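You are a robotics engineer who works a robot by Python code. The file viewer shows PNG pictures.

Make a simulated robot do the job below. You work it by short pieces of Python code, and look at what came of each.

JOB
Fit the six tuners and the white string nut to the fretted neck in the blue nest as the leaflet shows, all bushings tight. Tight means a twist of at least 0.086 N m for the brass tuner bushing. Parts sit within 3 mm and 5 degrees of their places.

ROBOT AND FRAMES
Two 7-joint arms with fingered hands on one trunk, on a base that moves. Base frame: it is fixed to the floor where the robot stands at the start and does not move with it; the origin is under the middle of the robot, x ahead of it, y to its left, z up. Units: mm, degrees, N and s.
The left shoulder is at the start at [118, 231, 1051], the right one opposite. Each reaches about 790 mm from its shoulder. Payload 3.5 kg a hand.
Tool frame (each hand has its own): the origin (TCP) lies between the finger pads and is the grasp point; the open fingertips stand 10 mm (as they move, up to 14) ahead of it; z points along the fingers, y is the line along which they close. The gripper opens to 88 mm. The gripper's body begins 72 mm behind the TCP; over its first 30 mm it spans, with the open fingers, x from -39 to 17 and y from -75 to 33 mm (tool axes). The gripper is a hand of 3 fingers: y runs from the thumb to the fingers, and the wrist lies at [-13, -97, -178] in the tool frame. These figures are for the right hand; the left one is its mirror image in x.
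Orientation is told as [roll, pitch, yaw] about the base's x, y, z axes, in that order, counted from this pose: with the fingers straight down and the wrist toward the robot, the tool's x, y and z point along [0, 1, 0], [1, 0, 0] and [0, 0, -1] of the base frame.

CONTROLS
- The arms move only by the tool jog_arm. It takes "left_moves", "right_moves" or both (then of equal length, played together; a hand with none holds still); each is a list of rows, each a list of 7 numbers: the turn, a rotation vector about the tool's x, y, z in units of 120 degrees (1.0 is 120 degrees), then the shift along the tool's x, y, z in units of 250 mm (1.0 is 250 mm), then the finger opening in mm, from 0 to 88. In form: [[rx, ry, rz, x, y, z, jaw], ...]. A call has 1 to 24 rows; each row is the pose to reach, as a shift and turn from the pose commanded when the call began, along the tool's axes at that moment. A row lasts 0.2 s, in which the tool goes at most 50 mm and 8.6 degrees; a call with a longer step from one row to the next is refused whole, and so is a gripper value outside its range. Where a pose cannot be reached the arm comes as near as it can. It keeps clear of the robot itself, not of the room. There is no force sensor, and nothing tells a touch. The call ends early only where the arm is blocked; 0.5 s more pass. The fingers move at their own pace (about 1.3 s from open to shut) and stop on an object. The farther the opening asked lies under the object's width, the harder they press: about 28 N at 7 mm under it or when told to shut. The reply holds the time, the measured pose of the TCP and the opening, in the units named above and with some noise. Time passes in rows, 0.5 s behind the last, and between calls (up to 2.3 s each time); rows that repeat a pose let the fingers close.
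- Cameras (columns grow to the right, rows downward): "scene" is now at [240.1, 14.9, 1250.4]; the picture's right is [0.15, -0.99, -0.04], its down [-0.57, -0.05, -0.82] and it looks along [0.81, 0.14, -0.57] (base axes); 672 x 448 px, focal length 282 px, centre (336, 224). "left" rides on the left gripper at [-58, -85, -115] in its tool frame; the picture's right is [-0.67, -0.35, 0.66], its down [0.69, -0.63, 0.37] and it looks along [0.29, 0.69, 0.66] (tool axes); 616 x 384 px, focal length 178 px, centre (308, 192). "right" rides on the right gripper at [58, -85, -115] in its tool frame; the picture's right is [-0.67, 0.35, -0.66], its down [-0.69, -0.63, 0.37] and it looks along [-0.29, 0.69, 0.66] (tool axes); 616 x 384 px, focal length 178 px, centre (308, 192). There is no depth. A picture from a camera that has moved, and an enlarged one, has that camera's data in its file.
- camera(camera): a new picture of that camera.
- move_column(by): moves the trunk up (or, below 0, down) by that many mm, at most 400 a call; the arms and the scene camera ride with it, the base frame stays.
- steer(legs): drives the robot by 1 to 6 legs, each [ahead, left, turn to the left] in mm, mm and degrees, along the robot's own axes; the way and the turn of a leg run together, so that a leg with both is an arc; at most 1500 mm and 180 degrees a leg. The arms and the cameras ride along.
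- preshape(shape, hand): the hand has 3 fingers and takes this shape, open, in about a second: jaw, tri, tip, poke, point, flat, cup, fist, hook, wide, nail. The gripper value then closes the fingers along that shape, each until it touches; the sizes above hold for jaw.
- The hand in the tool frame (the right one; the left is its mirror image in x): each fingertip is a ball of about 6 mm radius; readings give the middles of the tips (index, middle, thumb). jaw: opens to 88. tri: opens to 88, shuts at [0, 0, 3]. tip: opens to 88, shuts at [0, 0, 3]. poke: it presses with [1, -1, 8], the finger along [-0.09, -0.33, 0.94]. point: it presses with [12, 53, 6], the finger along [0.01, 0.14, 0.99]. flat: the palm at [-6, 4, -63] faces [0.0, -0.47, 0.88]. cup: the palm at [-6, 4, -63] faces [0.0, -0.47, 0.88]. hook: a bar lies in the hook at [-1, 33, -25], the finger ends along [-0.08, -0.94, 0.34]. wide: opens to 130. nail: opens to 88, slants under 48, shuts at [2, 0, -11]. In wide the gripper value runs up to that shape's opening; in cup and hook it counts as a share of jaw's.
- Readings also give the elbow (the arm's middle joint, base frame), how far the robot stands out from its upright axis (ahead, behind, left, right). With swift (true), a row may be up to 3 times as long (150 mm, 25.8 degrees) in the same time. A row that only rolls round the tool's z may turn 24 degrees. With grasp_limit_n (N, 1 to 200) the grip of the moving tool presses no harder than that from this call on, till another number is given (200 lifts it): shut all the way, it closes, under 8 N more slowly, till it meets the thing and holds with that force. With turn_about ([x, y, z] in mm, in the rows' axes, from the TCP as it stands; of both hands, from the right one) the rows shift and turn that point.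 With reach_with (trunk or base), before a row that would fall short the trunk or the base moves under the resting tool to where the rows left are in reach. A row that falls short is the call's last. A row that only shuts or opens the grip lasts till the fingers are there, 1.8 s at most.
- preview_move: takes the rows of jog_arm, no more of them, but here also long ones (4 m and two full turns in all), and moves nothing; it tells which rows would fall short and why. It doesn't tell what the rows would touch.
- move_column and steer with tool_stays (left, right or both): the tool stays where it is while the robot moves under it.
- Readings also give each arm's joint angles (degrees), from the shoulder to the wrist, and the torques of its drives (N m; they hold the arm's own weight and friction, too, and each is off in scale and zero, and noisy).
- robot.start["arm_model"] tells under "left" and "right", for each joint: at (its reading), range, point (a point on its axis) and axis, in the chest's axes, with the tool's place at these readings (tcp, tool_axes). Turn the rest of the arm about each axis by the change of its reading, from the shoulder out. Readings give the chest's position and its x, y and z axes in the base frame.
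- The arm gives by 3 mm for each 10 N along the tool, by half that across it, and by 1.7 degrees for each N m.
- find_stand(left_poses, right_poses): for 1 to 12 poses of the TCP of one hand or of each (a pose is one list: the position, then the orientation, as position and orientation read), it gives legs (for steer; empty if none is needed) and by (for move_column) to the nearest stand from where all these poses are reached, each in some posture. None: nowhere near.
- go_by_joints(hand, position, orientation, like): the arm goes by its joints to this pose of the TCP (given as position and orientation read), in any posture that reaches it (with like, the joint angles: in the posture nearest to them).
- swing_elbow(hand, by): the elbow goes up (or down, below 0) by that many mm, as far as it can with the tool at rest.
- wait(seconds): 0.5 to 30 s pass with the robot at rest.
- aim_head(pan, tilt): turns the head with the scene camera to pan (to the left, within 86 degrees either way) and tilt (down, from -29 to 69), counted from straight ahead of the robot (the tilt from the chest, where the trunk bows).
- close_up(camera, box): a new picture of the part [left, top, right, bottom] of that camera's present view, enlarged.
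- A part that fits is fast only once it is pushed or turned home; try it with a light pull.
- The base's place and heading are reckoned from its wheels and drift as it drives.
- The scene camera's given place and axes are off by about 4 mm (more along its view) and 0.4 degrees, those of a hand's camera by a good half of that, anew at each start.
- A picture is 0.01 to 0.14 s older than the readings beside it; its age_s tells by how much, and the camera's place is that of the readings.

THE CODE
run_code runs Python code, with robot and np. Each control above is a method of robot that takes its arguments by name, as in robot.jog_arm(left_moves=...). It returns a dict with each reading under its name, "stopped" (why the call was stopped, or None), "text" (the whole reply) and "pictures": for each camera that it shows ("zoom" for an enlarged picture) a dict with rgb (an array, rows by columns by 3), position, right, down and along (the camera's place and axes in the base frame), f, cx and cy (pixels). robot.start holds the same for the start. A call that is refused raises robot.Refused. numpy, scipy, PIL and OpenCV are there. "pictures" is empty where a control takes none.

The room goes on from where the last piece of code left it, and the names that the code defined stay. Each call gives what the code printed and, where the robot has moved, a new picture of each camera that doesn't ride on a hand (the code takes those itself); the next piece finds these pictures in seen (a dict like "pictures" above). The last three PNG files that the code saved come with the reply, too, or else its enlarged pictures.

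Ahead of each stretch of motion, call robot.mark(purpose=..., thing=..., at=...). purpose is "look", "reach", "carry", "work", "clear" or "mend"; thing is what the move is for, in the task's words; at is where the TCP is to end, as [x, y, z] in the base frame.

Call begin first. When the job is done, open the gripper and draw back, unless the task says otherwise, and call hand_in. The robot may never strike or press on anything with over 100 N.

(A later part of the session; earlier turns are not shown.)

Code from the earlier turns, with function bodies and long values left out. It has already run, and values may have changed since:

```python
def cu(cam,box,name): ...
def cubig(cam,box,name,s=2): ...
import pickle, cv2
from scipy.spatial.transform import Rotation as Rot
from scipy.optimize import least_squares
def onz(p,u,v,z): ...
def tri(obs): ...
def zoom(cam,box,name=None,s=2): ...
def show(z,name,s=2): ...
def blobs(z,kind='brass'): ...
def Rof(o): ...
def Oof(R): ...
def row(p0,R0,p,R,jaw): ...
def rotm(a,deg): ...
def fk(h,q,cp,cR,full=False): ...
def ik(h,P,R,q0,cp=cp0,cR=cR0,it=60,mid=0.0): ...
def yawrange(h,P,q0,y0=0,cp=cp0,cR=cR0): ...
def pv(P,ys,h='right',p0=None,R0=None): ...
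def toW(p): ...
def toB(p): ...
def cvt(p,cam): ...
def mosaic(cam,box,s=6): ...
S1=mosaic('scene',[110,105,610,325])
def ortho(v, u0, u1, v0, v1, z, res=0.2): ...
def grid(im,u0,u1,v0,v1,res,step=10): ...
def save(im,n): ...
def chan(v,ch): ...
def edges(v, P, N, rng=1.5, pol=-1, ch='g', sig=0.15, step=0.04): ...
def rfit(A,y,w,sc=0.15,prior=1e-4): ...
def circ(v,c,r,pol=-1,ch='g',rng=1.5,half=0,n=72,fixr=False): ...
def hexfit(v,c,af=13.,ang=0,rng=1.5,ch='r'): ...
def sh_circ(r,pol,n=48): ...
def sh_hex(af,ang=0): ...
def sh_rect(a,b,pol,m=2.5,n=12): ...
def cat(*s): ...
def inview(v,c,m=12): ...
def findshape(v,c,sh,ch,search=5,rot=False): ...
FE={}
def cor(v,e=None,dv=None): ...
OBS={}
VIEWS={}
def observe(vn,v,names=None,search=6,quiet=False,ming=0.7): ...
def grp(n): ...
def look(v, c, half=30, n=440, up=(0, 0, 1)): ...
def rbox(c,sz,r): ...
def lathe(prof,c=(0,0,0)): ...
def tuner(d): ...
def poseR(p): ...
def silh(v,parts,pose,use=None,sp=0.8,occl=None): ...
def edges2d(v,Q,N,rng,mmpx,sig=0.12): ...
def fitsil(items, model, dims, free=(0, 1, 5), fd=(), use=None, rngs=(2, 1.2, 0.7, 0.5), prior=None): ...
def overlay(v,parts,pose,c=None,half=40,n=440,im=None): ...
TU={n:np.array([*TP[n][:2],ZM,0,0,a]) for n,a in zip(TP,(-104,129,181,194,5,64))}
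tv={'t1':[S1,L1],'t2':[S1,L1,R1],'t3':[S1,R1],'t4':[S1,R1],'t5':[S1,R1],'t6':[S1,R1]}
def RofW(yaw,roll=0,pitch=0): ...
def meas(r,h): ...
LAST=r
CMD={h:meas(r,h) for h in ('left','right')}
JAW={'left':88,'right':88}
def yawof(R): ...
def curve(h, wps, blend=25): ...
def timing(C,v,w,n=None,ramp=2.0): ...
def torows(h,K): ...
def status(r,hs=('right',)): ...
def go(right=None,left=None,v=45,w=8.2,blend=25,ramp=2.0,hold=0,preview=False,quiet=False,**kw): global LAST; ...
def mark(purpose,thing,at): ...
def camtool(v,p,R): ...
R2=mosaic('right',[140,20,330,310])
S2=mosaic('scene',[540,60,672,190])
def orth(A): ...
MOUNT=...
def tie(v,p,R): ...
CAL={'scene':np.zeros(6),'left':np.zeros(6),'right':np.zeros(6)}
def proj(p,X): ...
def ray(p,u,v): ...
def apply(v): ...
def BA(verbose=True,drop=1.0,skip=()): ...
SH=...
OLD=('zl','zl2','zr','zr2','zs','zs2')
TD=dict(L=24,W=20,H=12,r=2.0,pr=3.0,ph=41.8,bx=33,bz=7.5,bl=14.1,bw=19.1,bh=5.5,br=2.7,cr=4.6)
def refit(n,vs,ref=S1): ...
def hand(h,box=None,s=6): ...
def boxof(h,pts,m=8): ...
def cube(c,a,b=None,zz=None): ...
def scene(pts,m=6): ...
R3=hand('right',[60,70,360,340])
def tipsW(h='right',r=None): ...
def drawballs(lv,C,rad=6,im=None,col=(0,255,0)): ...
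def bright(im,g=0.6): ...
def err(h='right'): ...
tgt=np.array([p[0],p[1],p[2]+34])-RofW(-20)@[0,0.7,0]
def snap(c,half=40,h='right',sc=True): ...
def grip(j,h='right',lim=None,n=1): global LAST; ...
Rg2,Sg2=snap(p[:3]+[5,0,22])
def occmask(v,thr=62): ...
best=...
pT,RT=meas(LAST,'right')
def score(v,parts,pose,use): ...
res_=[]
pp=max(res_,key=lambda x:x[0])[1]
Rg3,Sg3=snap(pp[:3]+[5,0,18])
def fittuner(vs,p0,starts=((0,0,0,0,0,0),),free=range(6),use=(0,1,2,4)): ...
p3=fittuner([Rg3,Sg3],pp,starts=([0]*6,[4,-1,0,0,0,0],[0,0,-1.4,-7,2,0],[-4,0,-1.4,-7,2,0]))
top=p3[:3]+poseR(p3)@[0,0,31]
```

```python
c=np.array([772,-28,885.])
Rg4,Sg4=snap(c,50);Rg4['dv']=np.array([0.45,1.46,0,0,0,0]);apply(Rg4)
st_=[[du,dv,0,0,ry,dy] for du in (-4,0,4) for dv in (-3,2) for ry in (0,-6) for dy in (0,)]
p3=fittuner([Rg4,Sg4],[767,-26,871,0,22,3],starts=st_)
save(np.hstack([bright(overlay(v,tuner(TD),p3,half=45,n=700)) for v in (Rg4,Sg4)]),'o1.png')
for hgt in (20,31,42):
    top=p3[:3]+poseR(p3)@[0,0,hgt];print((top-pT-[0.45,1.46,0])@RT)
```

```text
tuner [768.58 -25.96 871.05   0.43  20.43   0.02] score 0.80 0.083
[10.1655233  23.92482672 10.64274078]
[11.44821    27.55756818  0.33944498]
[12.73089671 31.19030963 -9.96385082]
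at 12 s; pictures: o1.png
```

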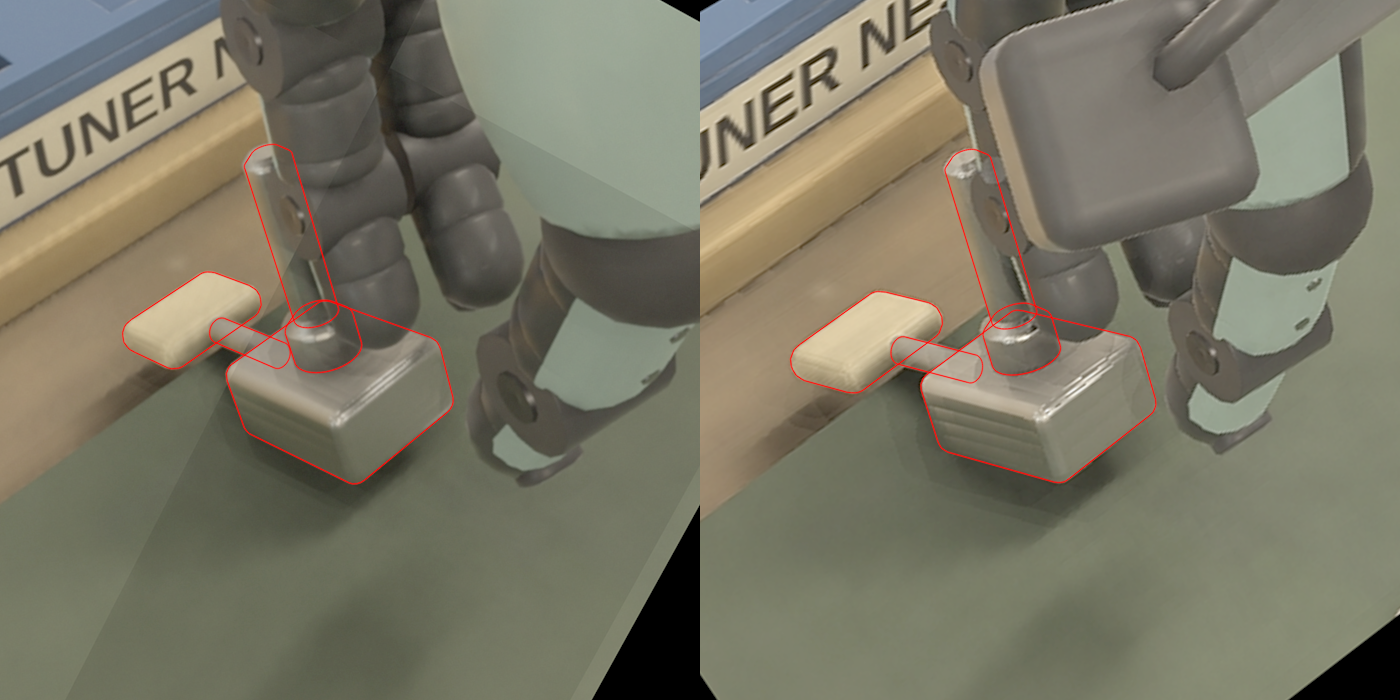

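```python
c0=CMD['right'][0].copy();yv=RofW(-20)[:,1]
mark('mend','tuner',c0-15*yv+[0,0,36])
r=go(right=[(c0-16*yv+[0,0,5],None,None),(c0-14*yv+[0,0,38],None,None)],v=6,blend=6)
r=robot.preshape(shape='tip',hand='right');LAST=r;JAW['right']=88;status(r);print(r['right_fingertips'])
R4=hand('right',[140,70,380,320]);show(R4,'R.png',0.75)
observe('R4',R4,search=3)
S4=scene(cube([768,-26,885],35)+cube(FE['kB1'][1],14)+cube(FE['wf2'][1],10));observe('S4',S4,search=2,quiet=True)
```

```text
right t 14.8 p [736.73 -22.11 935.9 ] yaw -19.8 err [-1.47  0.94 -0.05] [ 0.32 -0.01  0.25] open 11.1 
right t 15.7 p [736.65 -22.23 935.7 ] yaw -19.8 err [-1.55  0.83 -0.25] [0.22 0.03 0.25] open 79.9 
[[-0.2, 47.0, 3.3], [-8.2, -2.8, -38.3], [0.5, -49.1, 0.9]]
R4 wf2 [-0.92 -0.45] {'grow': -0.07, 'ang': 0.0, 'rms': 0.06, 'good': 1.0, 'w': 167.0} 
R4 wf3 [-0.57  0.27] {'grow': -0.15, 'ang': 0.0, 'rms': 0.05, 'good': 0.68, 'w': 220.3} REJ
R4 hB1 [-5.08  1.44] {'grow': -0.24, 'ang': 0.0, 'rms': 0.06, 'good': 0.96, 'w': 21.2} 
R4 hB2 [-4.9   1.98] {'grow': -0.27, 'ang': 0.0, 'rms': 0.06, 'good': 0.85, 'w': 18.2} 
R4 hB3 [-4.79  2.45] {'grow': -0.18, 'ang': 0.0, 'rms': 0.06, 'good': 0.92, 'w': 16.3} 
R4 hF1 [-4.56  1.29] {'grow': -0.09, 'ang': 0.0, 'rms': 0.04, 'good': 1.0, 'w': 28.8} 
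R4 hF2 [-4.47  1.85] {'grow': -0.09, 'ang': 0.0, 'rms': 0.05, 'good': 1.0, 'w': 28.3} 
R4 hF3 [-4.41  2.46] {'grow': -0.16, 'ang': 0.0, 'rms': 0.04, 'good': 1.0, 'w': 23.1} 
R4 kB1 [-3.39  0.91] {'grow': -0.02, 'ang': 0.0, 'rms': 0.04, 'good': 0.75, 'w': 56.6} 
R4 kB2 [-3.3   1.49] {'grow': 0.05, 'ang': 0.0, 'rms': 0.05, 'good': 0.75, 'w': 56.0} 
R4 kB3 [-3.16  2.08] {'grow': 0.13, 'ang': 0.0, 'rms': 0.05, 'good': 0.81, 'w': 54.6} 
R4 kF1 [-2.72  0.76] {'grow': -0.01, 'ang': 0.0, 'rms': 0.04, 'good': 0.75, 'w': 68.5} 
R4 kF2 [-2.64  1.33] {'grow': 0.03, 'ang': 0.0, 'rms': 0.04, 'good': 0.75, 'w': 66.1} 
R4 kF3 [-2.78  1.63] {'grow': -0.19, 'ang': 0.0, 'rms': 0.05, 'good': 0.38, 'w': 6.9} REJ
at 20 s; pictures: scene, R.png
```

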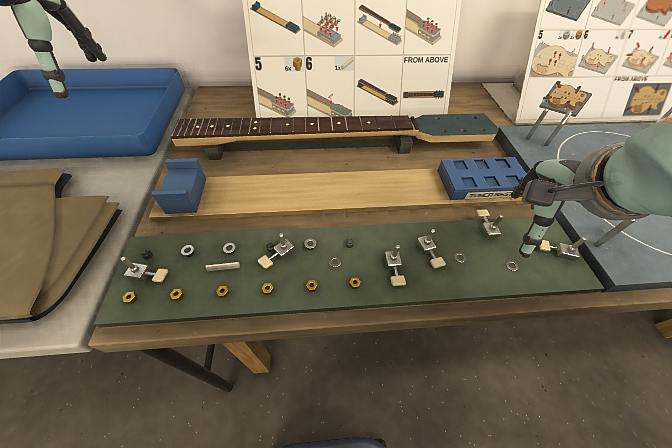

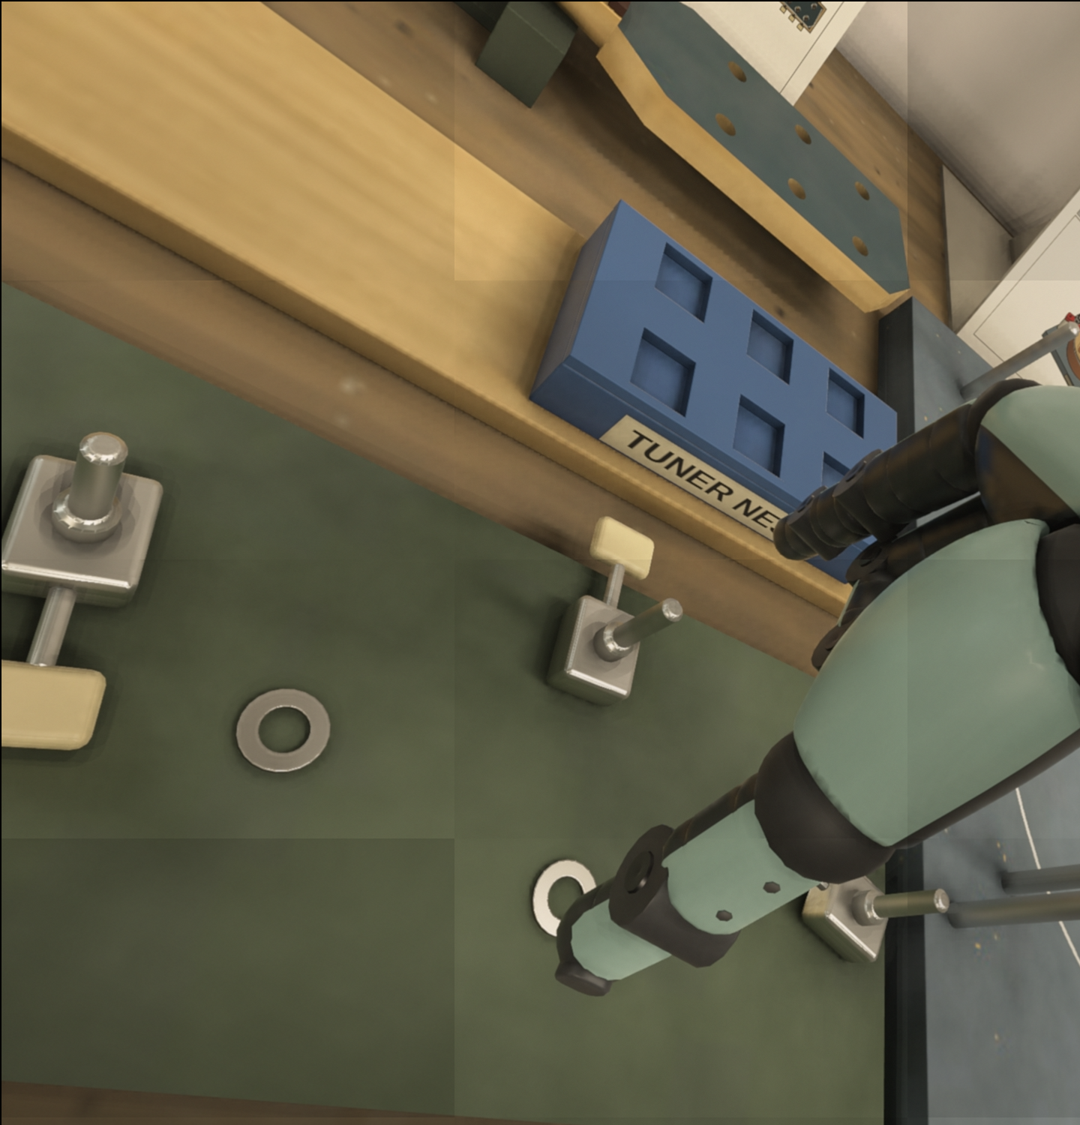

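```python
_mosaic=mosaic
def mosaic(cam,box,s=6):
    for k in range(4):
        v=_mosaic(cam,box,s)
        z=robot.camera(camera=cam)['pictures'][cam]
        if np.abs(toW(z['position'])-v['position']).max()<0.12 and np.abs(toW(z['along'])-v['along']).max()<3e-4: return v
        print('moved during pictures',(toW(z['position'])-v['position']).round(2))
    return v
def hand(h,box=None,s=6):
    v=mosaic(h,box,s) if box is not None else cvt(robot.camera(camera=h)['pictures'][h],h)
    p,R=meas(LAST,h);t,A=MOUNT[h]
    pg=v['position']-R@t
    d=pg-p
    p=p+d*(0.5 if np.abs(d).max()<3.0 else 1.0)
    if np.abs(d).max()>=3.0: print('camera place differs from reading',d.round(1))
    return tie(v,p,R)
def register(v,names=None,search=5,quiet=False,sig=(1.0,0.08),store=None):
    v['dv']=np.zeros(6);apply(v)
    for srch in (search,1.0):
        ob=[]
        for n in (names or FE):
            k,c=FE[n]
            if not inview(v,c,{'dot':5,'hole':7}.get(k,11)): continue
            try: cc,q=findshape(v,c,*SH[k],search=srch)
            except Exception: continue
            if q['good']>0.65 and abs(q['grow'])<0.4 and q['w']>6: ob.append((n,proj(v,cc)))
        if not ob: print('register: nothing found');return v
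        X=np.array([FE[n][1] for n,_ in ob]);M=np.array([p for _,p in ob]);wt=(((X-v['position'])@v['along'])/v['f'])[:,None]
        def res(dv,det=False):
            w=dict(f=v['f'],cx=v['cx'],cy=v['cy'],**cor(v,None,dv));e=(proj(w,X)-M)*wt
            if det:return e
            e=e.ravel()/0.05;return np.r_[np.sign(e)*np.sqrt(4*np.log1p(e*e/4)),dv[:3]/sig[0],dv[3:]/sig[1]]
        s=least_squares(lambda d:np.r_[res(d,True).ravel()/0.2,d[:3]/sig[0],d[3:]/sig[1]],v['dv'],loss='soft_l1');s=least_squares(res,s.x);v['dv']=s.x;apply(v)
    e=res(s.x,True)
    if store:
        VIEWS[store]=v
        for k in [k for k in OBS if k[0]==store]:OBS.pop(k)
        for n,p in ob:OBS[(store,n)]=p
    if not quiet: print('reg',v['cam'],len(ob),'dv',s.x.round(2),'rms %.3f'%np.sqrt((e**2).mean()),'sd',np.sqrt(np.diag(np.linalg.inv(s.jac.T@s.jac)))[:3].round(2))
    return v
def tcpof(v):
    t,A=MOUNT[v['cam']];e=CAL[v['cam']]
    Ac=A@Rot.from_rotvec(e[3:],degrees=True).as_matrix();tc=t+A@e[:3]
    R=np.c_[v['right'],v['down'],v['along']]@Ac.T
    return v['position']-R@tc,R
for k in [k for k in OBS if k[0] in ('R4','S4')+OLD]:OBS.pop(k)
R4=register(hand('right',[140,70,380,300]),store='R4')
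S4=register(scene(cube([768,-26,885],35)+cube(FE['kB1'][1],14)+cube(FE['wf2'][1],10),10),store='S4');print(S4['position'],S1['position'])
print(tcpof(R4)[0]-CMD['right'][0])
TU['t5']=fittuner([R4,S4],[767.8,-26,866.7,0,0,0],free=(0,1,2,5))
print(FE['kB1'][1]-FE['kB3'][1],FE['kB1'][1]-FE['kF1'][1],FE['hB1'][1]-FE['hB3'][1],FE['hB1'][1]-FE['hF1'][1])
```

```text
reg right 13 dv [-0.59  1.36  1.43 -0.07 -0.01 -0.21] rms 0.037 sd [0.05 0.11 0.11]
reg scene 8 dv [ 0.3   0.2   0.12 -0.02  0.03 -0.01] rms 0.017 sd [0.2  0.25 0.33]
[ 530.69747379  243.49669353 1221.796636  ] [ 527.62193738  243.89675642 1226.01386003]
[-1.38709381  1.64293443  1.96864459]
tuner [768.18 -26.29 866.52   0.     0.     0.13] score 0.70 0.072
[-0.19031342 79.88802986  0.        ] [43.78844647  0.09283021  0.        ] [-0.10646695 79.787918    0.        ] [43.62719158  0.18436792  0.        ]
at 26 s; pictures: 351_zoom.png, 352_zoom.png, 353_zoom.png
```

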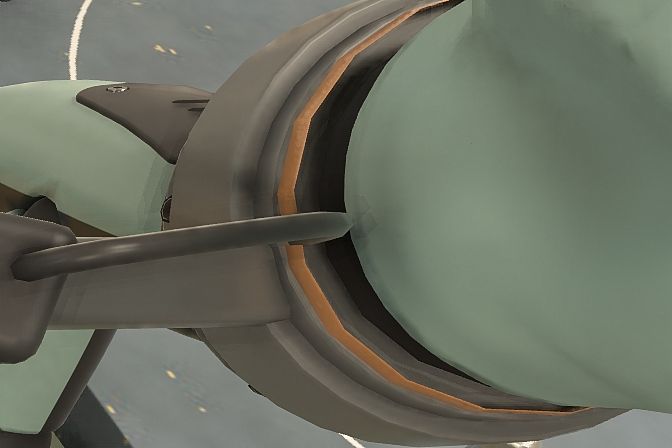

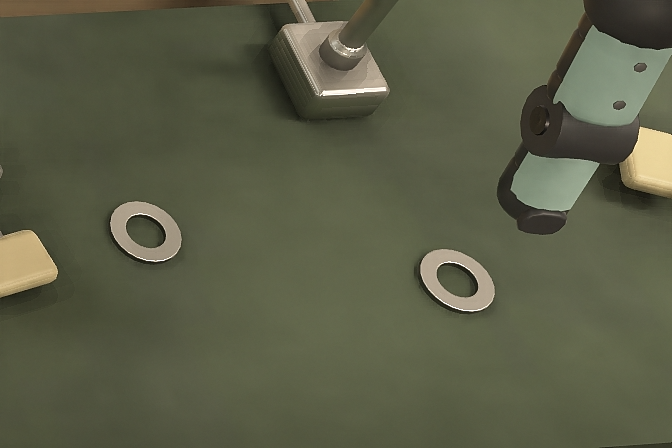

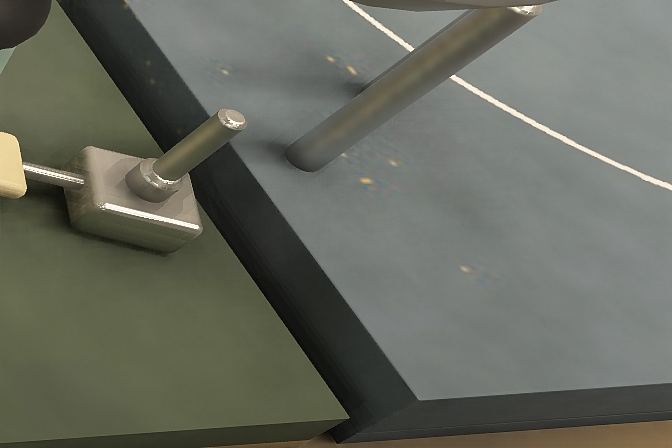

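```python
def bias(v):
    p,R=tcpof(v);h=v['cam'];return p-CMD[h][0],Rot.from_matrix(R@CMD[h][1].T).as_rotvec(degrees=True)
B,Bo=bias(R4);print(B,Bo)
p=TU['t5'];tgt=np.array([p[0],p[1],p[2]+34])
mark('reach','tuner',tgt)
r=go(right=[(tgt-B+[0,0,26],-30,24),(tgt-B,None,20)],v=9,w=4,blend=10);print(r['right_fingertips'])
def near(c,h='right',extra=(),half=34): 
    b=boxof(h,cube(c,half,half,22)+[q for e in extra for q in cube(FE[e][1],13,13,1)],3);return hand(h,b)
Rg=register(near(p[:3]+[8,0,20],extra=('kB1','kF1','kF2','wf2')),search=3)
pT,RT=tcpof(Rg);print('post in tool',((p[:3]+[0,0,31]-pT)@RT).round(2),'bias',bias(Rg))
lv=look(Rg,tgt-[0,0,8],35,700);lv['rgb']=bright(lv['rgb']);save(drawballs(lv,np.array(r['right_fingertips'])@RT.T+pT),'o1.png')
```

```text
[-1.38709381  1.64293443  1.96864459] [0.15333203 0.01451819 0.04168208]
right t 28.0 p [766.8  -27.04 900.5 ] yaw -29.9 err [-2.76  0.89  1.94] [ 0.21 -0.24  0.15] open 17.1 
[[0.2, 16.2, 4.8], [-6.6, -2.3, -39.2], [0.7, -17.3, 2.8]]
reg right 6 dv [ 0.7   0.56  0.75 -0.09 -0.01  0.07] rms 0.023 sd [0.14 0.13 0.17]
post in tool [ 0.49 -0.57  3.36] bias (array([-1.14820193,  0.92687166,  2.3280962 ]), array([ 0.11809686, -0.24665445,  0.22525723]))
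at 28 s; pictures: scene, o1.png
```

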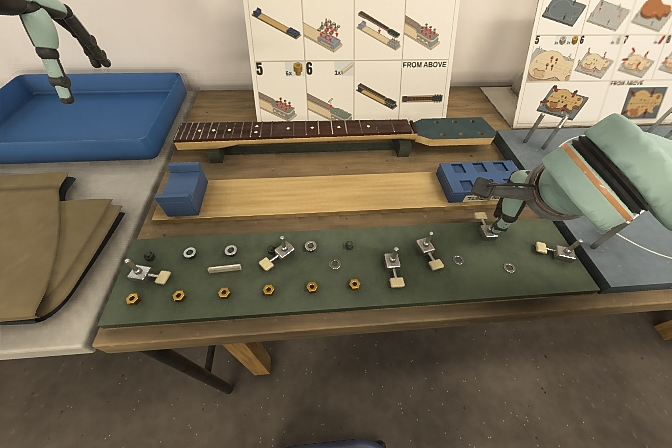

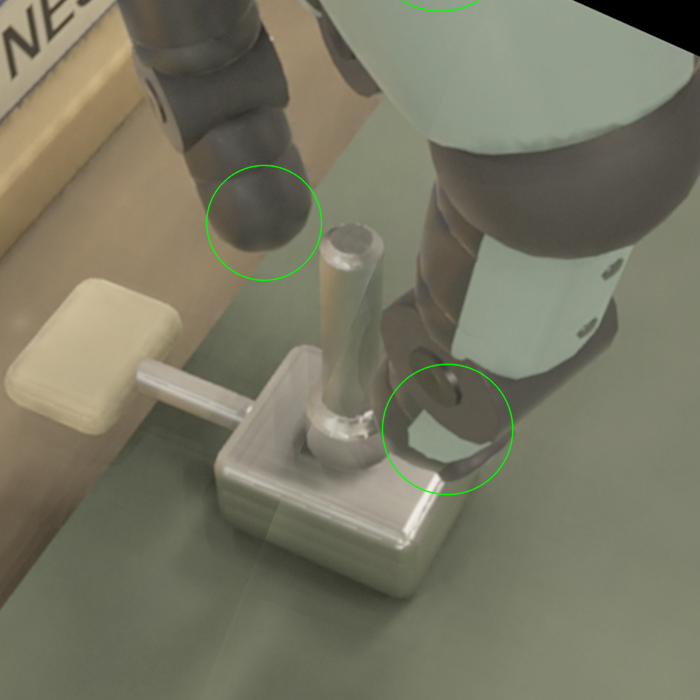

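```python
r=grip(0,lim=6)
Rg2=register(near(p[:3]+[8,0,20],extra=('kB1','kF1','kF2','wf2')),search=3)
p2=fittuner([Rg2],p);pT,RT=tcpof(Rg2);print((p2-p).round(2),'post in tool',((p2[:3]+poseR(p2)@[0,0,31]-pT)@RT).round(2),'bias',bias(Rg2))
save(bright(overlay(Rg2,tuner(TD),p2,half=35,n=700)),'o1.png')
```

```text
right t 29.1 p [766.72 -26.65 900.1 ] yaw -29.9 err [-2.84  1.28  1.54] [ 0.21 -0.24  0.15] open 0.1 
[[0.4, 1.7, 3.3], [-6.8, -2.6, -40.7], [-0.5, -5.2, 1.8]]
reg right 6 dv [ 0.82  0.44  0.68 -0.08 -0.01  0.03] rms 0.024 sd [0.14 0.13 0.17]
tuner [770.42 -21.9  867.64   2.73   0.19  -1.16] score 0.31 0.115
[ 2.24  4.39  1.12  2.73  0.19 -1.29] post in tool [3.93 0.11 1.8 ] bias (array([-1.12915945,  1.19426384,  1.83435486]), array([ 0.13080299, -0.24545139,  0.18145259]))
at 29 s; pictures: scene, o1.png
```

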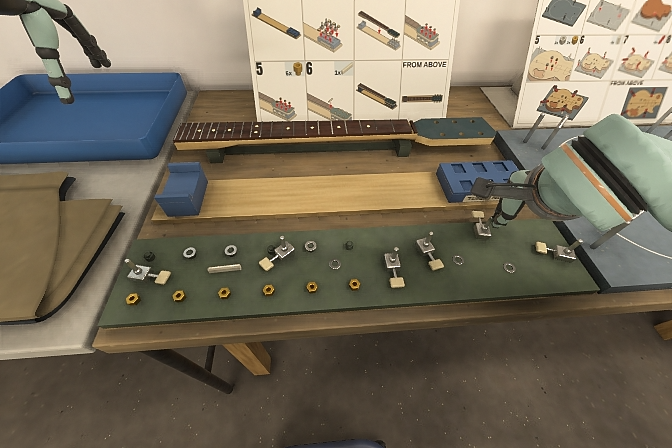

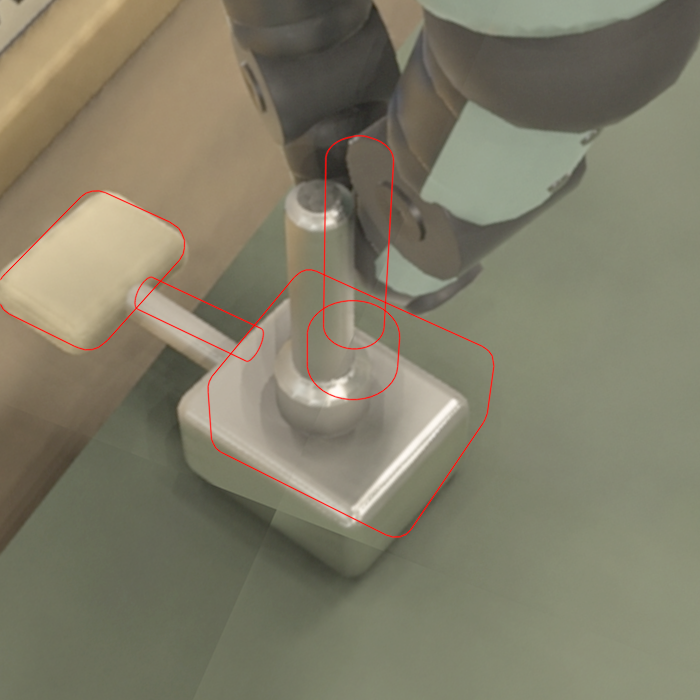

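```python
Rg3=register(near(p[:3]+[8,5,25],extra=('kB1','kF1','kF2','wf2'),half=42),search=3)
Sg3=register(scene(cube([768,-22,890],35)+cube(FE['kB1'][1],14)+cube(FE['wf2'][1],10),10))
TU['t5']=fittuner([Rg3,Sg3],[770,-19,866.6,0,0,-5],free=(0,1,2,5),starts=[[a,b,0,0,0,c] for a in (-3,2) for b in (-3,2) for c in (-6,4)])
pT,RT=tcpof(Rg3);print('post in tool',((TU['t5'][:3]+[0,0,31]-pT)@RT).round(2))
save(np.hstack([bright(overlay(v,tuner(TD),TU['t5'],c=pT-[0,0,8],half=40,n=700)) for v in (Rg3,Sg3)]),'o1.png')
apply(S2);p2_,R2_=tcpof(R2)
LV=[look(v,p2_+[0,0,8],42,700) for v in (R2,S2)]
save(np.hstack([bright(l['rgb'],0.5) for l in LV]),'o2.png')
```

```text
reg right 6 dv [ 0.81  0.44  0.67 -0.08 -0.01  0.03] rms 0.021 sd [0.14 0.13 0.17]
reg scene 5 dv [ 0.31  0.23  0.05 -0.03  0.03 -0.01] rms 0.017 sd [0.21 0.29 0.38]
tuner [771.23 -17.89 866.68   0.     0.    -9.31] score 0.79 0.068
post in tool [ 9.05 -1.98  2.73]
at 29 s; pictures: o1.png, o2.png
```

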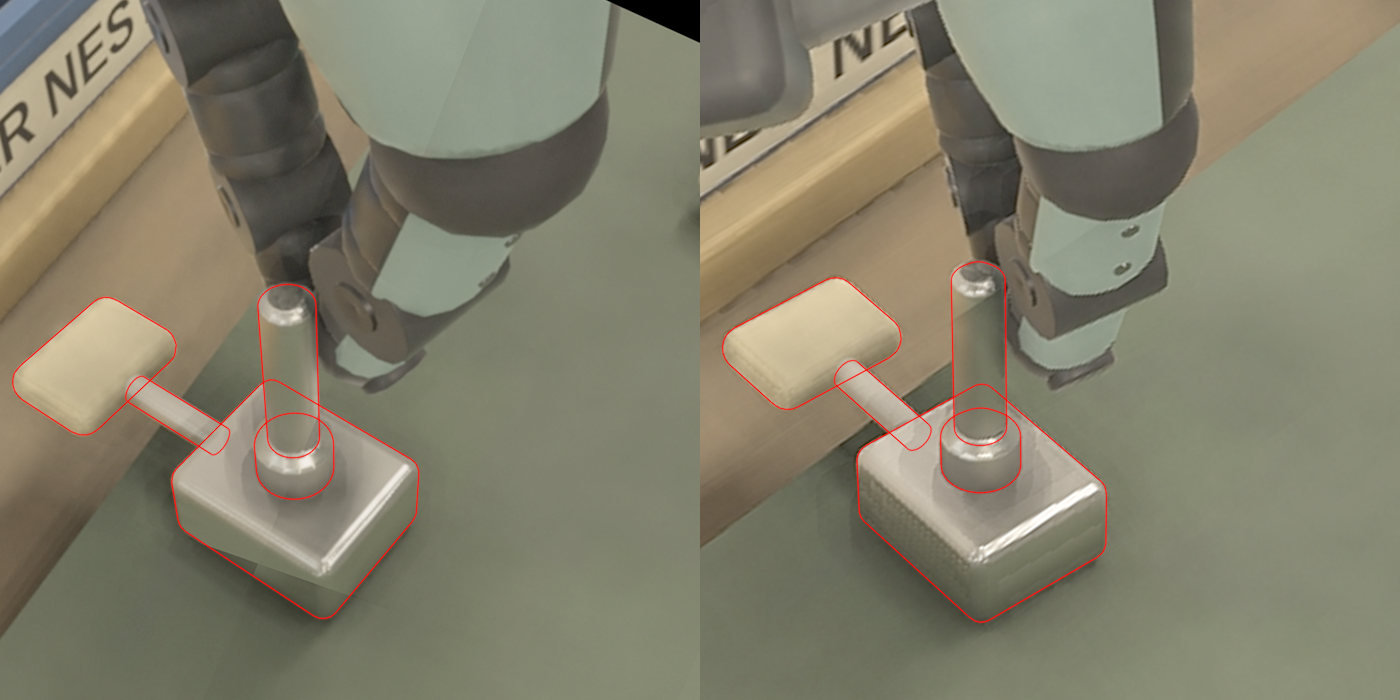

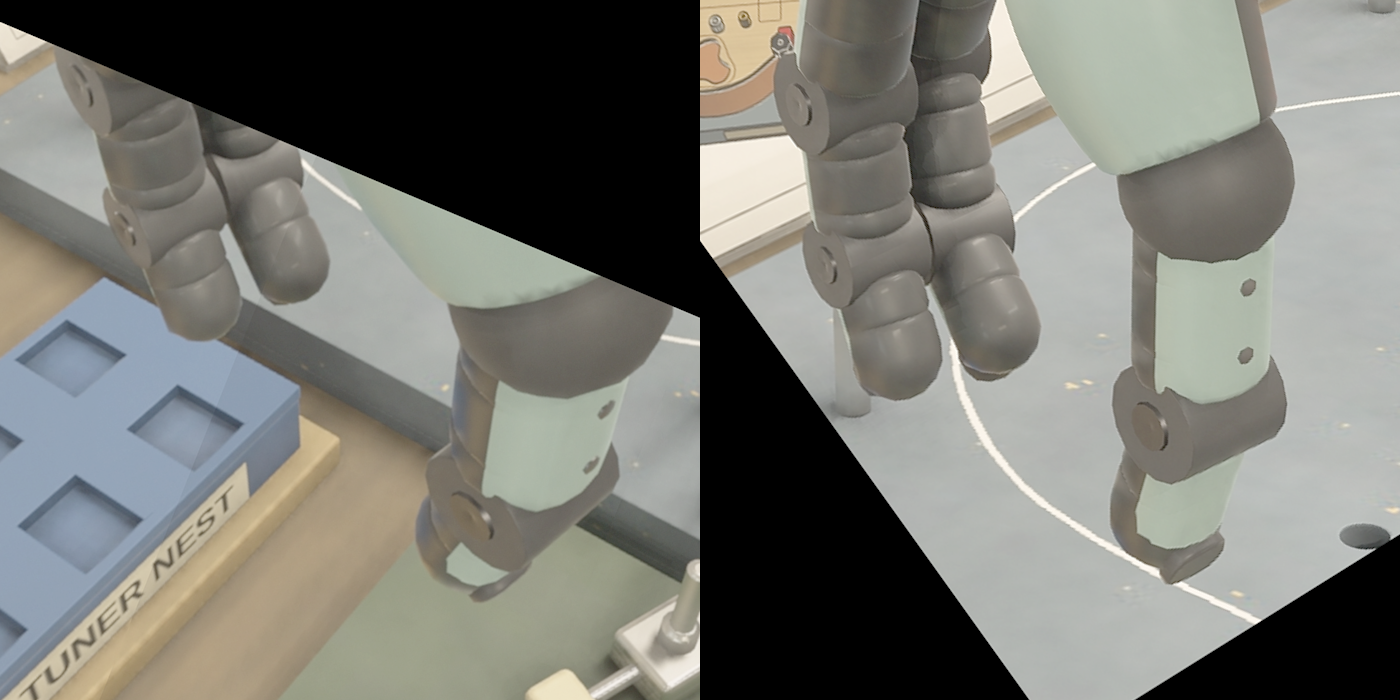

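```python
pk={'index':((196,297),(197,355)),'middle':((288,262),(295,330)),'thumbpin':((472,517),(450,425)),'DIPpin':((124,228),(124,265)),'PIPpin':((82,90),(98,103)),'screw1':((606,409),(547,287)),'screw2':((591,466),(545,355)),'nailL':((472,598),(464,579)),'thumbpad':((459,533),(455,517))}
for k,(a,b) in pk.items():
    X,e=tri([(LV[0],*a),(LV[1],*b)]);print(k,((X-p2_)@R2_).round(1),e)
print([(l['along']@R2_).round(2) for l in LV])
# pocket depth
v=R4;c=FE['kB1'][1]
for v,nm in ((S1,'S1'),(R2,'R2'),(R3,'R3')):
  for k in ('kB1','kF1','kF2'):
    c=FE[k][1];P=np.array([[c[0]+12.3,c[1]+t,c[2]-4] for t in np.linspace(-3,8,12)])
    o,w=edges(v,P,[0,0,1.],1.8,-1,'b');o2,w2=edges(v,P+[0,0,4],[0,0,1.],1.5,1,'b');print(nm,k,'depth',round(4-np.median(o)+np.median(o2),2))
# pocket size
for v,nm in ((S1,'S1'),(R2,'R2'),(R3,'R3'),(R4,'R4')):
  for k in ('kB1','kF1','kF2'):
    c=FE[k][1];out=[]
    for N,hw,T in (([1,0,0],12.3,[0,1,0]),([-1,0,0],12.3,[0,1,0]),([0,1,0],10.3,[1,0,0]),([0,-1,0],10.3,[1,0,0])):
        P=np.array([c+np.array(N)*hw+np.array(T)*t for t in np.linspace(-7,7,15)]);o,w=edges(v,P,np.array(N,float),0.9,1,'b');out.append(round(hw+np.median(o),2))
    print(nm,k,out)
```

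```text
index [ 5.  30.9  5.2] [0.47, 0.47]
middle [-9.5 30.3  5.2] [0.2, 0.2]
thumbpin [  5.7 -31.1 -14. ] [0.13, 0.13]
DIPpin [12.3 35.7 -7.4] [0.21, 0.21]
PIPpin [ 14.9  35.8 -30.1] [0.03, 0.03]
screw1 [ -2.  -38.3 -32.3] [0.02, 0.02]
screw2 [ -2.2 -37.9 -23.8] [0.07, 0.07]
nailL [  1.  -27.5   9.3] [0.03, 0.03]
thumbpad [ -1.1 -21.9   4.5] [0.16, 0.16]
[array([-0.38,  0.58,  0.72]), array([-0.45,  0.76,  0.46])]
S1 kB1 depth 4.42
S1 kF1 depth 4.43
S1 kF2 depth 4.39
R2 kB1 depth 4.29
R2 kF1 depth 4.26
R2 kF2 depth 4.28
R3 kB1 depth 4.36
R3 kF1 depth 4.35
R3 kF2 depth 4.3
S1 kB1 [12.37, 12.05, 10.35, 10.38]
S1 kF1 [12.31, 12.23, 10.33, 10.37]
S1 kF2 [12.3, 12.25, 10.35, 10.31]
R2 kB1 [12.43, 12.2, 10.41, 10.38]
R2 kF1 [12.39, 12.4, 10.44, 10.37]
R2 kF2 [12.38, 12.42, 10.41, 10.36]
R3 kB1 [12.34, 11.9, 10.35, 10.37]
R3 kF1 [12.33, 12.05, 10.37, 10.37]
R3 kF2 [12.28, 12.07, 10.29, 10.34]
R4 kB1 [12.31, 11.87, 10.33, 10.39]
R4 kF1 [12.32, 12.02, 10.35, 10.38]
R4 kF2 [12.28, 12.07, 10.28, 10.35]
at 29 s; pictures: none, as the robot has not moved
```

```python
B,Bo=bias(Rg3);p=TU['t5'];c0=CMD['right'][0].copy();yaw=p[5]-90
tgt=np.array([p[0],p[1],p[2]+11.5])
mark('mend','tuner',tgt)
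wp=[(c0+[-1,-3,26],None,4),(np.array([p[0],p[1],928])-B,yaw,32)]
print(go(right=wp,v=14,w=8.2,blend=6,preview=True))
r=go(right=wp,v=14,w=8.2,blend=6);print(r['right_fingertips'],r['right_joint angles'])
R5=register(hand('right',[60,40,380,330]),store='R5');show(R5,'R.png',0.7)
pT,RT=tcpof(R5);print('bias',bias(R5))
S5=register(scene(cube(pT+[0,0,5],45,45,50)+cube(FE['kB1'][1],14)+cube(FE['wf2'][1],10),10),store='S5')
LV=[look(v,pT+[0,0,10],42,700) for v in (R5,S5)]
save(np.hstack([bright(l['rgb'],0.5) for l in LV]),'o2.png')
```

```text
(12, 'every row is in reach')
right t 32.1 p [770.83 -18.33 928.7 ] yaw -99.1 err [-1.53  0.76  2.53] [-0.   -0.    0.16] open 32.1 
[[-0.3, 20.9, 2.7], [-8.5, -3.5, -39.5], [-1.3, -21.6, 1.8]] [119.6, 71.0, -92.3, 115.1, -147.3, 154.1, -81.1]
reg right 7 dv [ 3.33  1.57  0.06 -0.02  0.05 -0.1 ] rms 0.052 sd [0.19 0.14 0.11]
bias (array([2.58639488, 2.69298154, 2.78426507]), array([-0.02150818,  0.05440475,  0.05473656]))
reg scene 6 dv [ 0.53  0.28  0.05 -0.02  0.04 -0.01] rms 0.019 sd [0.22 0.27 0.36]
at 32 s; pictures: scene, R.png, o2.png
```

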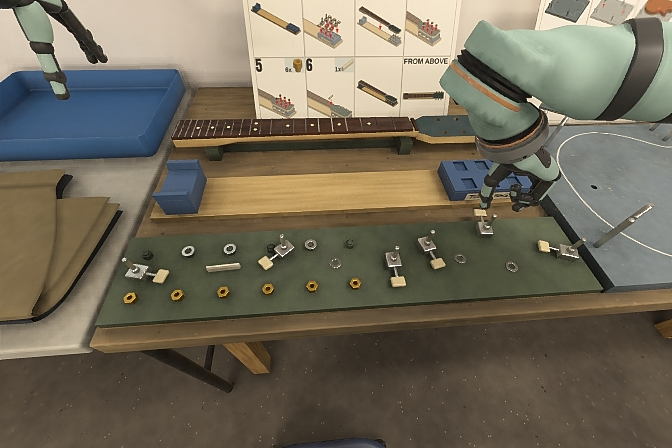

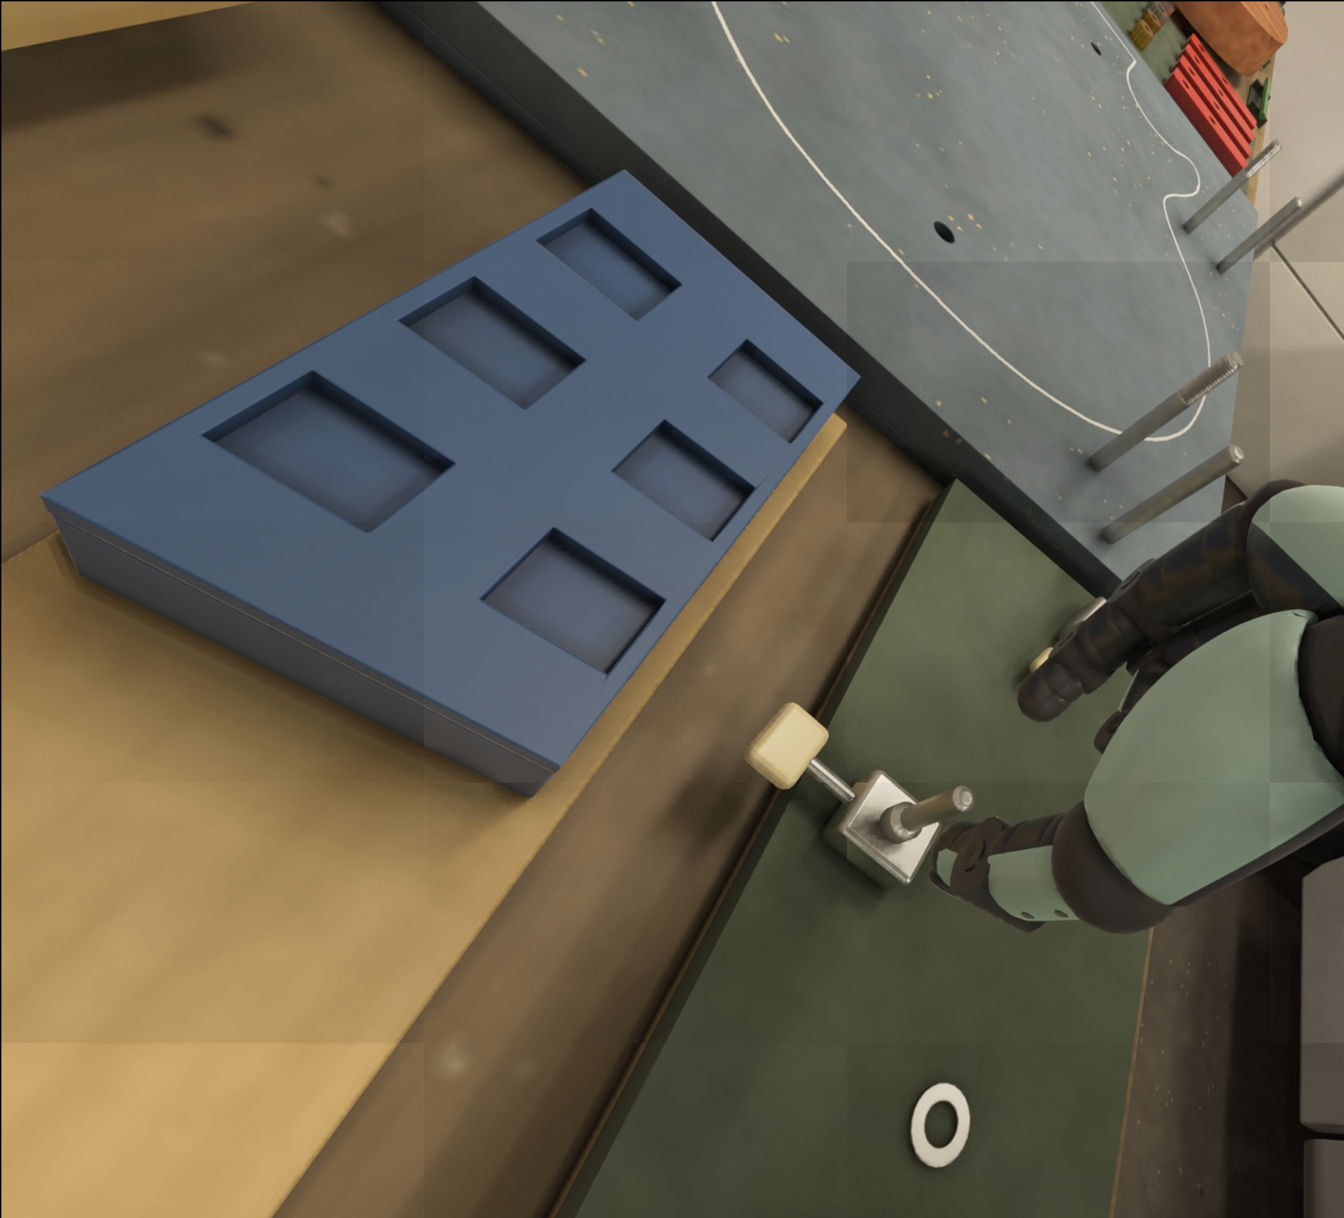

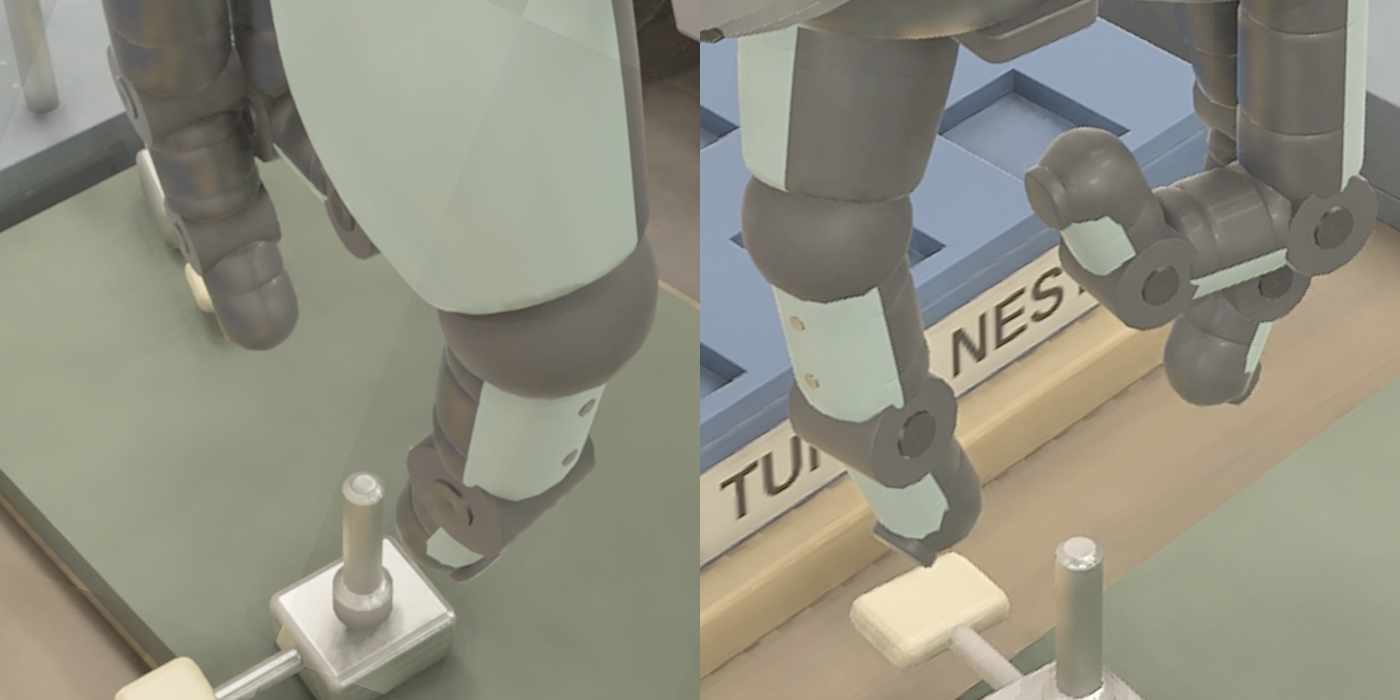

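```python
pk={'index':((256,309),(1207-700,361)),'screw1':((587,405),(797-700,323)),'screw2':((570,459),(811-700,382)),'thumbpad':((443,520),(938-700,508))}
for k,(a,b) in pk.items():
    X,e=tri([(LV[0],*a),(LV[1],*b)]);print(k,((X-pT)@RT).round(2),e)
for k,b,x in (('thumbIP',(916-700,433),-9.5),('midDIP',(1160-700,285),-17),('midPIP',(1333-700,228),-17),('idxDIP',(1275-700,283),-8),('midtip',(1088-700,172),-9.5)):
    o,d=ray(LV[1],*b);o=(o-pT)@RT;d=d@RT;print(k,(o+d*(x-o[0])/d[0]).round(1))
for n in ('R2','R3','R4','R5'):
    v=VIEWS[n];print(n,((tcpof(v)[0]-v['tcp'][0])@v['tcp'][1]).round(2))
```

```text
index [-0.59 24.46  3.06] [0.2, 0.2]
screw1 [ -1.51 -36.55 -32.71] [0.16, 0.16]
screw2 [ -1.89 -35.42 -23.85] [0.08, 0.08]
thumbpad [ -1.43 -18.07   4.57] [0.04, 0.04]
thumbIP [ -9.5 -26.6 -16.8]
midDIP [-17.    2.9 -28.8]
midPIP [-17.   29.2 -25. ]
idxDIP [ -8.   28.5 -11.6]
midtip [ -9.5  -1.8 -42.6]
R2 [-0.37 -0.16  0.21]
R3 [0.35 0.12 0.01]
R4 [ 0.65 -1.16 -1.54]
R5 [ 2.78 -2.12 -0.16]
at 32 s; pictures: none, as the robot has not moved
```

```python
PRI={'scene':(np.zeros(3),3.5),'left':(np.zeros(3),2.5),'right':(CAL['right'][:3]+MOUNT['right'][1].T@np.array([1.0,-3.3,-1.0]),0.15)}
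def BA(verbose=True,drop=1.0,skip=()):
    vns=[vn for vn in VIEWS if any(a==vn for a,b in OBS) and vn not in skip];names=[n for n in FE if any(b==n and a in vns for a,b in OBS)];cams=['scene','left','right']
    gs=sorted({grp(n) for n in names})
    x0=np.r_[np.concatenate([CAL[c] for c in cams]),[np.mean([FE[n][1][2] for n in names if grp(n)==g]) for g in gs],np.concatenate([FE[n][1][:2] for n in names]),np.concatenate([VIEWS[vn].get('dv',np.zeros(6)) for vn in vns])]
    i1=18;i2=i1+len(gs);i3=i2+2*len(names)
    ob={vn:([names.index(b) for (a,b) in OBS if a==vn],np.array([p for (a,b),p in OBS.items() if a==vn])) for vn in vns}
    gi=[gs.index(grp(n)) for n in names]
    def unpack(x): return np.c_[x[i2:i3].reshape(-1,2),x[i1:i2][gi]]
    X0=unpack(x0);wt={vn:(((X0[ob[vn][0]]-VIEWS[vn]['position'])@VIEWS[vn]['along'])/VIEWS[vn]['f'])[:,None] for vn in vns}
    def res(x,det=False):
        X=unpack(x);out=[];D={}
        for j,vn in enumerate(vns):
            v=VIEWS[vn];ci=cams.index(v['cam']);dv=x[i3+6*j:i3+6*j+6]
            w=dict(f=v['f'],cx=v['cx'],cy=v['cy'],**cor(v,x[6*ci:6*ci+6],dv))
            idx,p=ob[vn];e=(proj(w,X[idx])-p)*wt[vn];sg=(0.4,0.06) if ci==0 else (0.7,0.08)
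            D[vn]=e;e=e.ravel()/0.05;out+=[np.sign(e)*np.sqrt(9*np.log1p(e*e/9)),dv[:3]/sg[0],dv[3:]/sg[1]]
        for ci,c in enumerate(cams): out+=[(x[6*ci:6*ci+3]-PRI[c][0])/PRI[c][1],x[6*ci+3:6*ci+6]/0.3]
        return D if det else np.concatenate(out)
    s=least_squares(res,x0,x_scale='jac',max_nfev=60);x=s.x
    sd=np.sqrt(np.diag(np.linalg.pinv(s.jac.T@s.jac)))
    for i,c in enumerate(cams): CAL[c]=x[6*i:6*i+6].copy()
    X=unpack(x)
    for n,p in zip(names,X): FE[n]=(FE[n][0],p)
    for j,vn in enumerate(vns): VIEWS[vn]['dv']=x[i3+6*j:i3+6*j+6];apply(VIEWS[vn])
    D=res(x,True)
    if verbose:
        print('cost',round(s.cost,1))
        for i,c in enumerate(cams): print(c,CAL[c].round(2),sd[6*i:6*i+6].round(2))
        print(dict(zip(gs,x[i1:i2].round(2))),sd[i1:i2].round(2),'xy sd',sd[i2:i2+2].round(2))
        for vn,e in D.items(): print(vn,len(e),'rms %.3f max %.2f'%(np.sqrt((e**2).mean()),np.abs(e).max()),VIEWS[vn]['dv'].round(2))
SH['pock']=(sh_rect(24.65,20.7,1),'b')
old={n:FE[n][1].copy() for n in FE}
BA()
for n in FE:
    if n[0] in 'kbw':print(n,FE[n][1].round(2),(FE[n][1]-old[n]).round(2))
sh=FE['wf2'][1]-old['wf2']
tv['t5']=[R5,S5]
for n in TU:
    TU[n][:3]+=sh;TU[n]=fittuner(tv[n],TU[n],free=(0,1,2,5),use=(0,1,2))
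print(bias(R5))
```

```text
cost 40.7
scene [-2.94 -1.76 -0.36  0.13 -0.01 -0.02] [0.64 0.52 0.61 0.05 0.08 0.1 ]
left [ 0.24  0.3  -0.95  0.06  0.16  0.04] [0.9  0.88 0.78 0.11 0.08 0.09]
right [-1.28  2.5  -4.66  0.24  0.21  0.1 ] [0.15 0.15 0.15 0.09 0.06 0.09]
{'dot': 903.99, 'hex': 875.29, 'hole': 894.84, 'pock': 890.16, 'wash': 877.07, 'wf': 869.02} [0.61 0.62 0.62 0.6  0.62 0.63] xy sd [0.91 0.9 ]
S1 33 rms 0.023 max 0.05 [-0.13 -0.04  0.05  0.01 -0.01 -0.  ]
R1 24 rms 0.031 max 0.12 [ 0.25  0.48  0.05 -0.01 -0.02  0.02]
L1 18 rms 0.017 max 0.07 [-0.15 -0.26 -0.43  0.    0.03  0.02]
R2 16 rms 0.021 max 0.05 [-0.25 -1.07 -0.61  0.02  0.    0.09]
L2 8 rms 0.006 max 0.01 [ 0.08  0.25  0.46 -0.01 -0.02 -0.02]
R3 13 rms 0.027 max 0.08 [ 0.52 -0.43 -0.38  0.03 -0.    0.09]
S3 11 rms 0.020 max 0.04 [-0.15 -0.06 -0.03  0.   -0.02  0.01]
R4 13 rms 0.030 max 0.08 [-0.29  0.67  1.   -0.05 -0.01 -0.14]
S4 8 rms 0.010 max 0.02 [ 0.05  0.06  0.02 -0.01  0.01 -0.  ]
R5 7 rms 0.010 max 0.02 [-0.21  0.25 -0.15  0.01  0.   -0.05]
S5 6 rms 0.015 max 0.03 [ 0.25  0.09 -0.03 -0.01  0.02 -0.  ]
b1 [691.6  486.71 875.29] [-2.43  1.82  0.5 ]
b2 [691.75 428.75 875.29] [-2.38  1.75  0.5 ]
b3 [691.9  370.8  875.29] [-2.33  1.69  0.5 ]
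b4 [692.07 312.84 875.29] [-2.28  1.63  0.5 ]
b5 [692.21 254.86 875.29] [-2.22  1.56  0.5 ]
b6 [692.32 196.91 875.29] [-2.18  1.5   0.5 ]
w2 [756.66 428.86 877.07] [-2.31  1.81  0.64]
w3 [756.8  370.9  877.07] [-2.26  1.75  0.64]
w5 [757.05 254.98 877.07] [-2.16  1.62  0.64]
wf1 [728.82 220.71 869.02] [-2.14  1.56  0.53]
wf2 [724.13  37.28 869.02] [-1.99  1.35  0.53]
wf3 [705.93 -33.74 869.02] [-1.94  1.32  0.53]
kB1 [899.47 -17.47 890.16] [-1.77  1.45  0.9 ]
kB2 [899.61 -57.45 890.16] [-1.76  1.42  0.9 ]
kB3 [899.73 -97.43 890.16] [-1.71  1.38  0.9 ]
kF1 [855.52 -17.54 890.16] [-1.93  1.47  0.9 ]
kF2 [855.63 -57.51 890.16] [-1.9   1.45  0.9 ]
kF3 [855.71 -97.45 890.16] [-1.87  1.44  0.9 ]
tuner [ 727.98  488.13  867.52    0.      0.   -104.56] score 0.87 0.058
tuner [752.03 292.91 867.63   0.     0.   129.39] score 0.85 0.061
tuner [723.46 138.92 867.39   0.     0.   180.67] score 0.91 0.055
tuner [746.35  83.77 867.55   0.     0.   193.31] score 0.88 0.066
tuner [769.1  -16.33 867.6    0.     0.    -9.35] score 0.77 0.072
tuner [ 720.25 -124.51  867.24    0.      0.     68.2 ] score 0.72 0.092
(array([-0.79049634,  1.37154532,  2.47316431]), array([0.00944259, 0.00308771, 0.10282892]))
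at 32 s; pictures: none, as the robot has not moved
```

```python
def shape(s,h='right'):
    global LAST
    r=robot.preshape(shape=s,hand=h);LAST=r;JAW[h]=88;status(r,(h,));return r
B,Bo=bias(R5);p=TU['t5'];yaw=p[5]-90
tgt=np.array([p[0],p[1],p[2]+11.3])
mark('reach','tuner',tgt)
shape('tri')
r=go(right=[(tgt-B+[0,0,30],yaw-0.1,34),(tgt-B,None,29)],v=9,blend=8);print(r['right_fingertips'])
Rg=register(near(p[:3]+[8,0,15],extra=('kF1','kF2','kF3','kB2')),search=3)
pT,RT=tcpof(Rg);print('body in tool',((p[:3]-pT)@RT).round(2),'bias',bias(Rg))
Sg=register(scene(cube(pT+[0,0,15],35,45,30)+cube(FE['kF2'][1],14)+cube(FE['wf2'][1],10),8))
LV=[look(v,pT+[0,0,10],42,700) for v in (Rg,Sg)]
save(np.hstack([bright(l['rgb'],0.5) for l in LV]),'o2.png')
```

```text
right t 33.0 p [770.93 -18.31 928.5 ] yaw -99.2 err [-1.43  0.78  2.33] [0.02 0.1  0.16] open 85.7 
right t 35.0 p [769.   -16.74 876.7 ] yaw -99.6 err [-0.9   0.96  0.27] [ 0.05  0.3  -0.2 ] open 29.6 
[[7.1, 20.0, 3.2], [-8.1, 21.1, 2.8], [-0.2, -21.0, 2.8]]
reg right 4 dv [ 0.08 -0.34  0.97 -0.05 -0.03 -0.01] rms 0.013 sd [0.15 0.12 0.2 ]
body in tool [-0.07 -0.37 10.51] bias (array([-0.73627682,  0.99626177,  1.67818419]), array([ 0.0009068 ,  0.26791078, -0.20247292]))
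reg scene 2 dv [-0.07  0.08  0.16  0.   -0.   -0.01] rms 0.003 sd [0.56 0.42 0.54]
at 35 s; pictures: scene, o2.png
```

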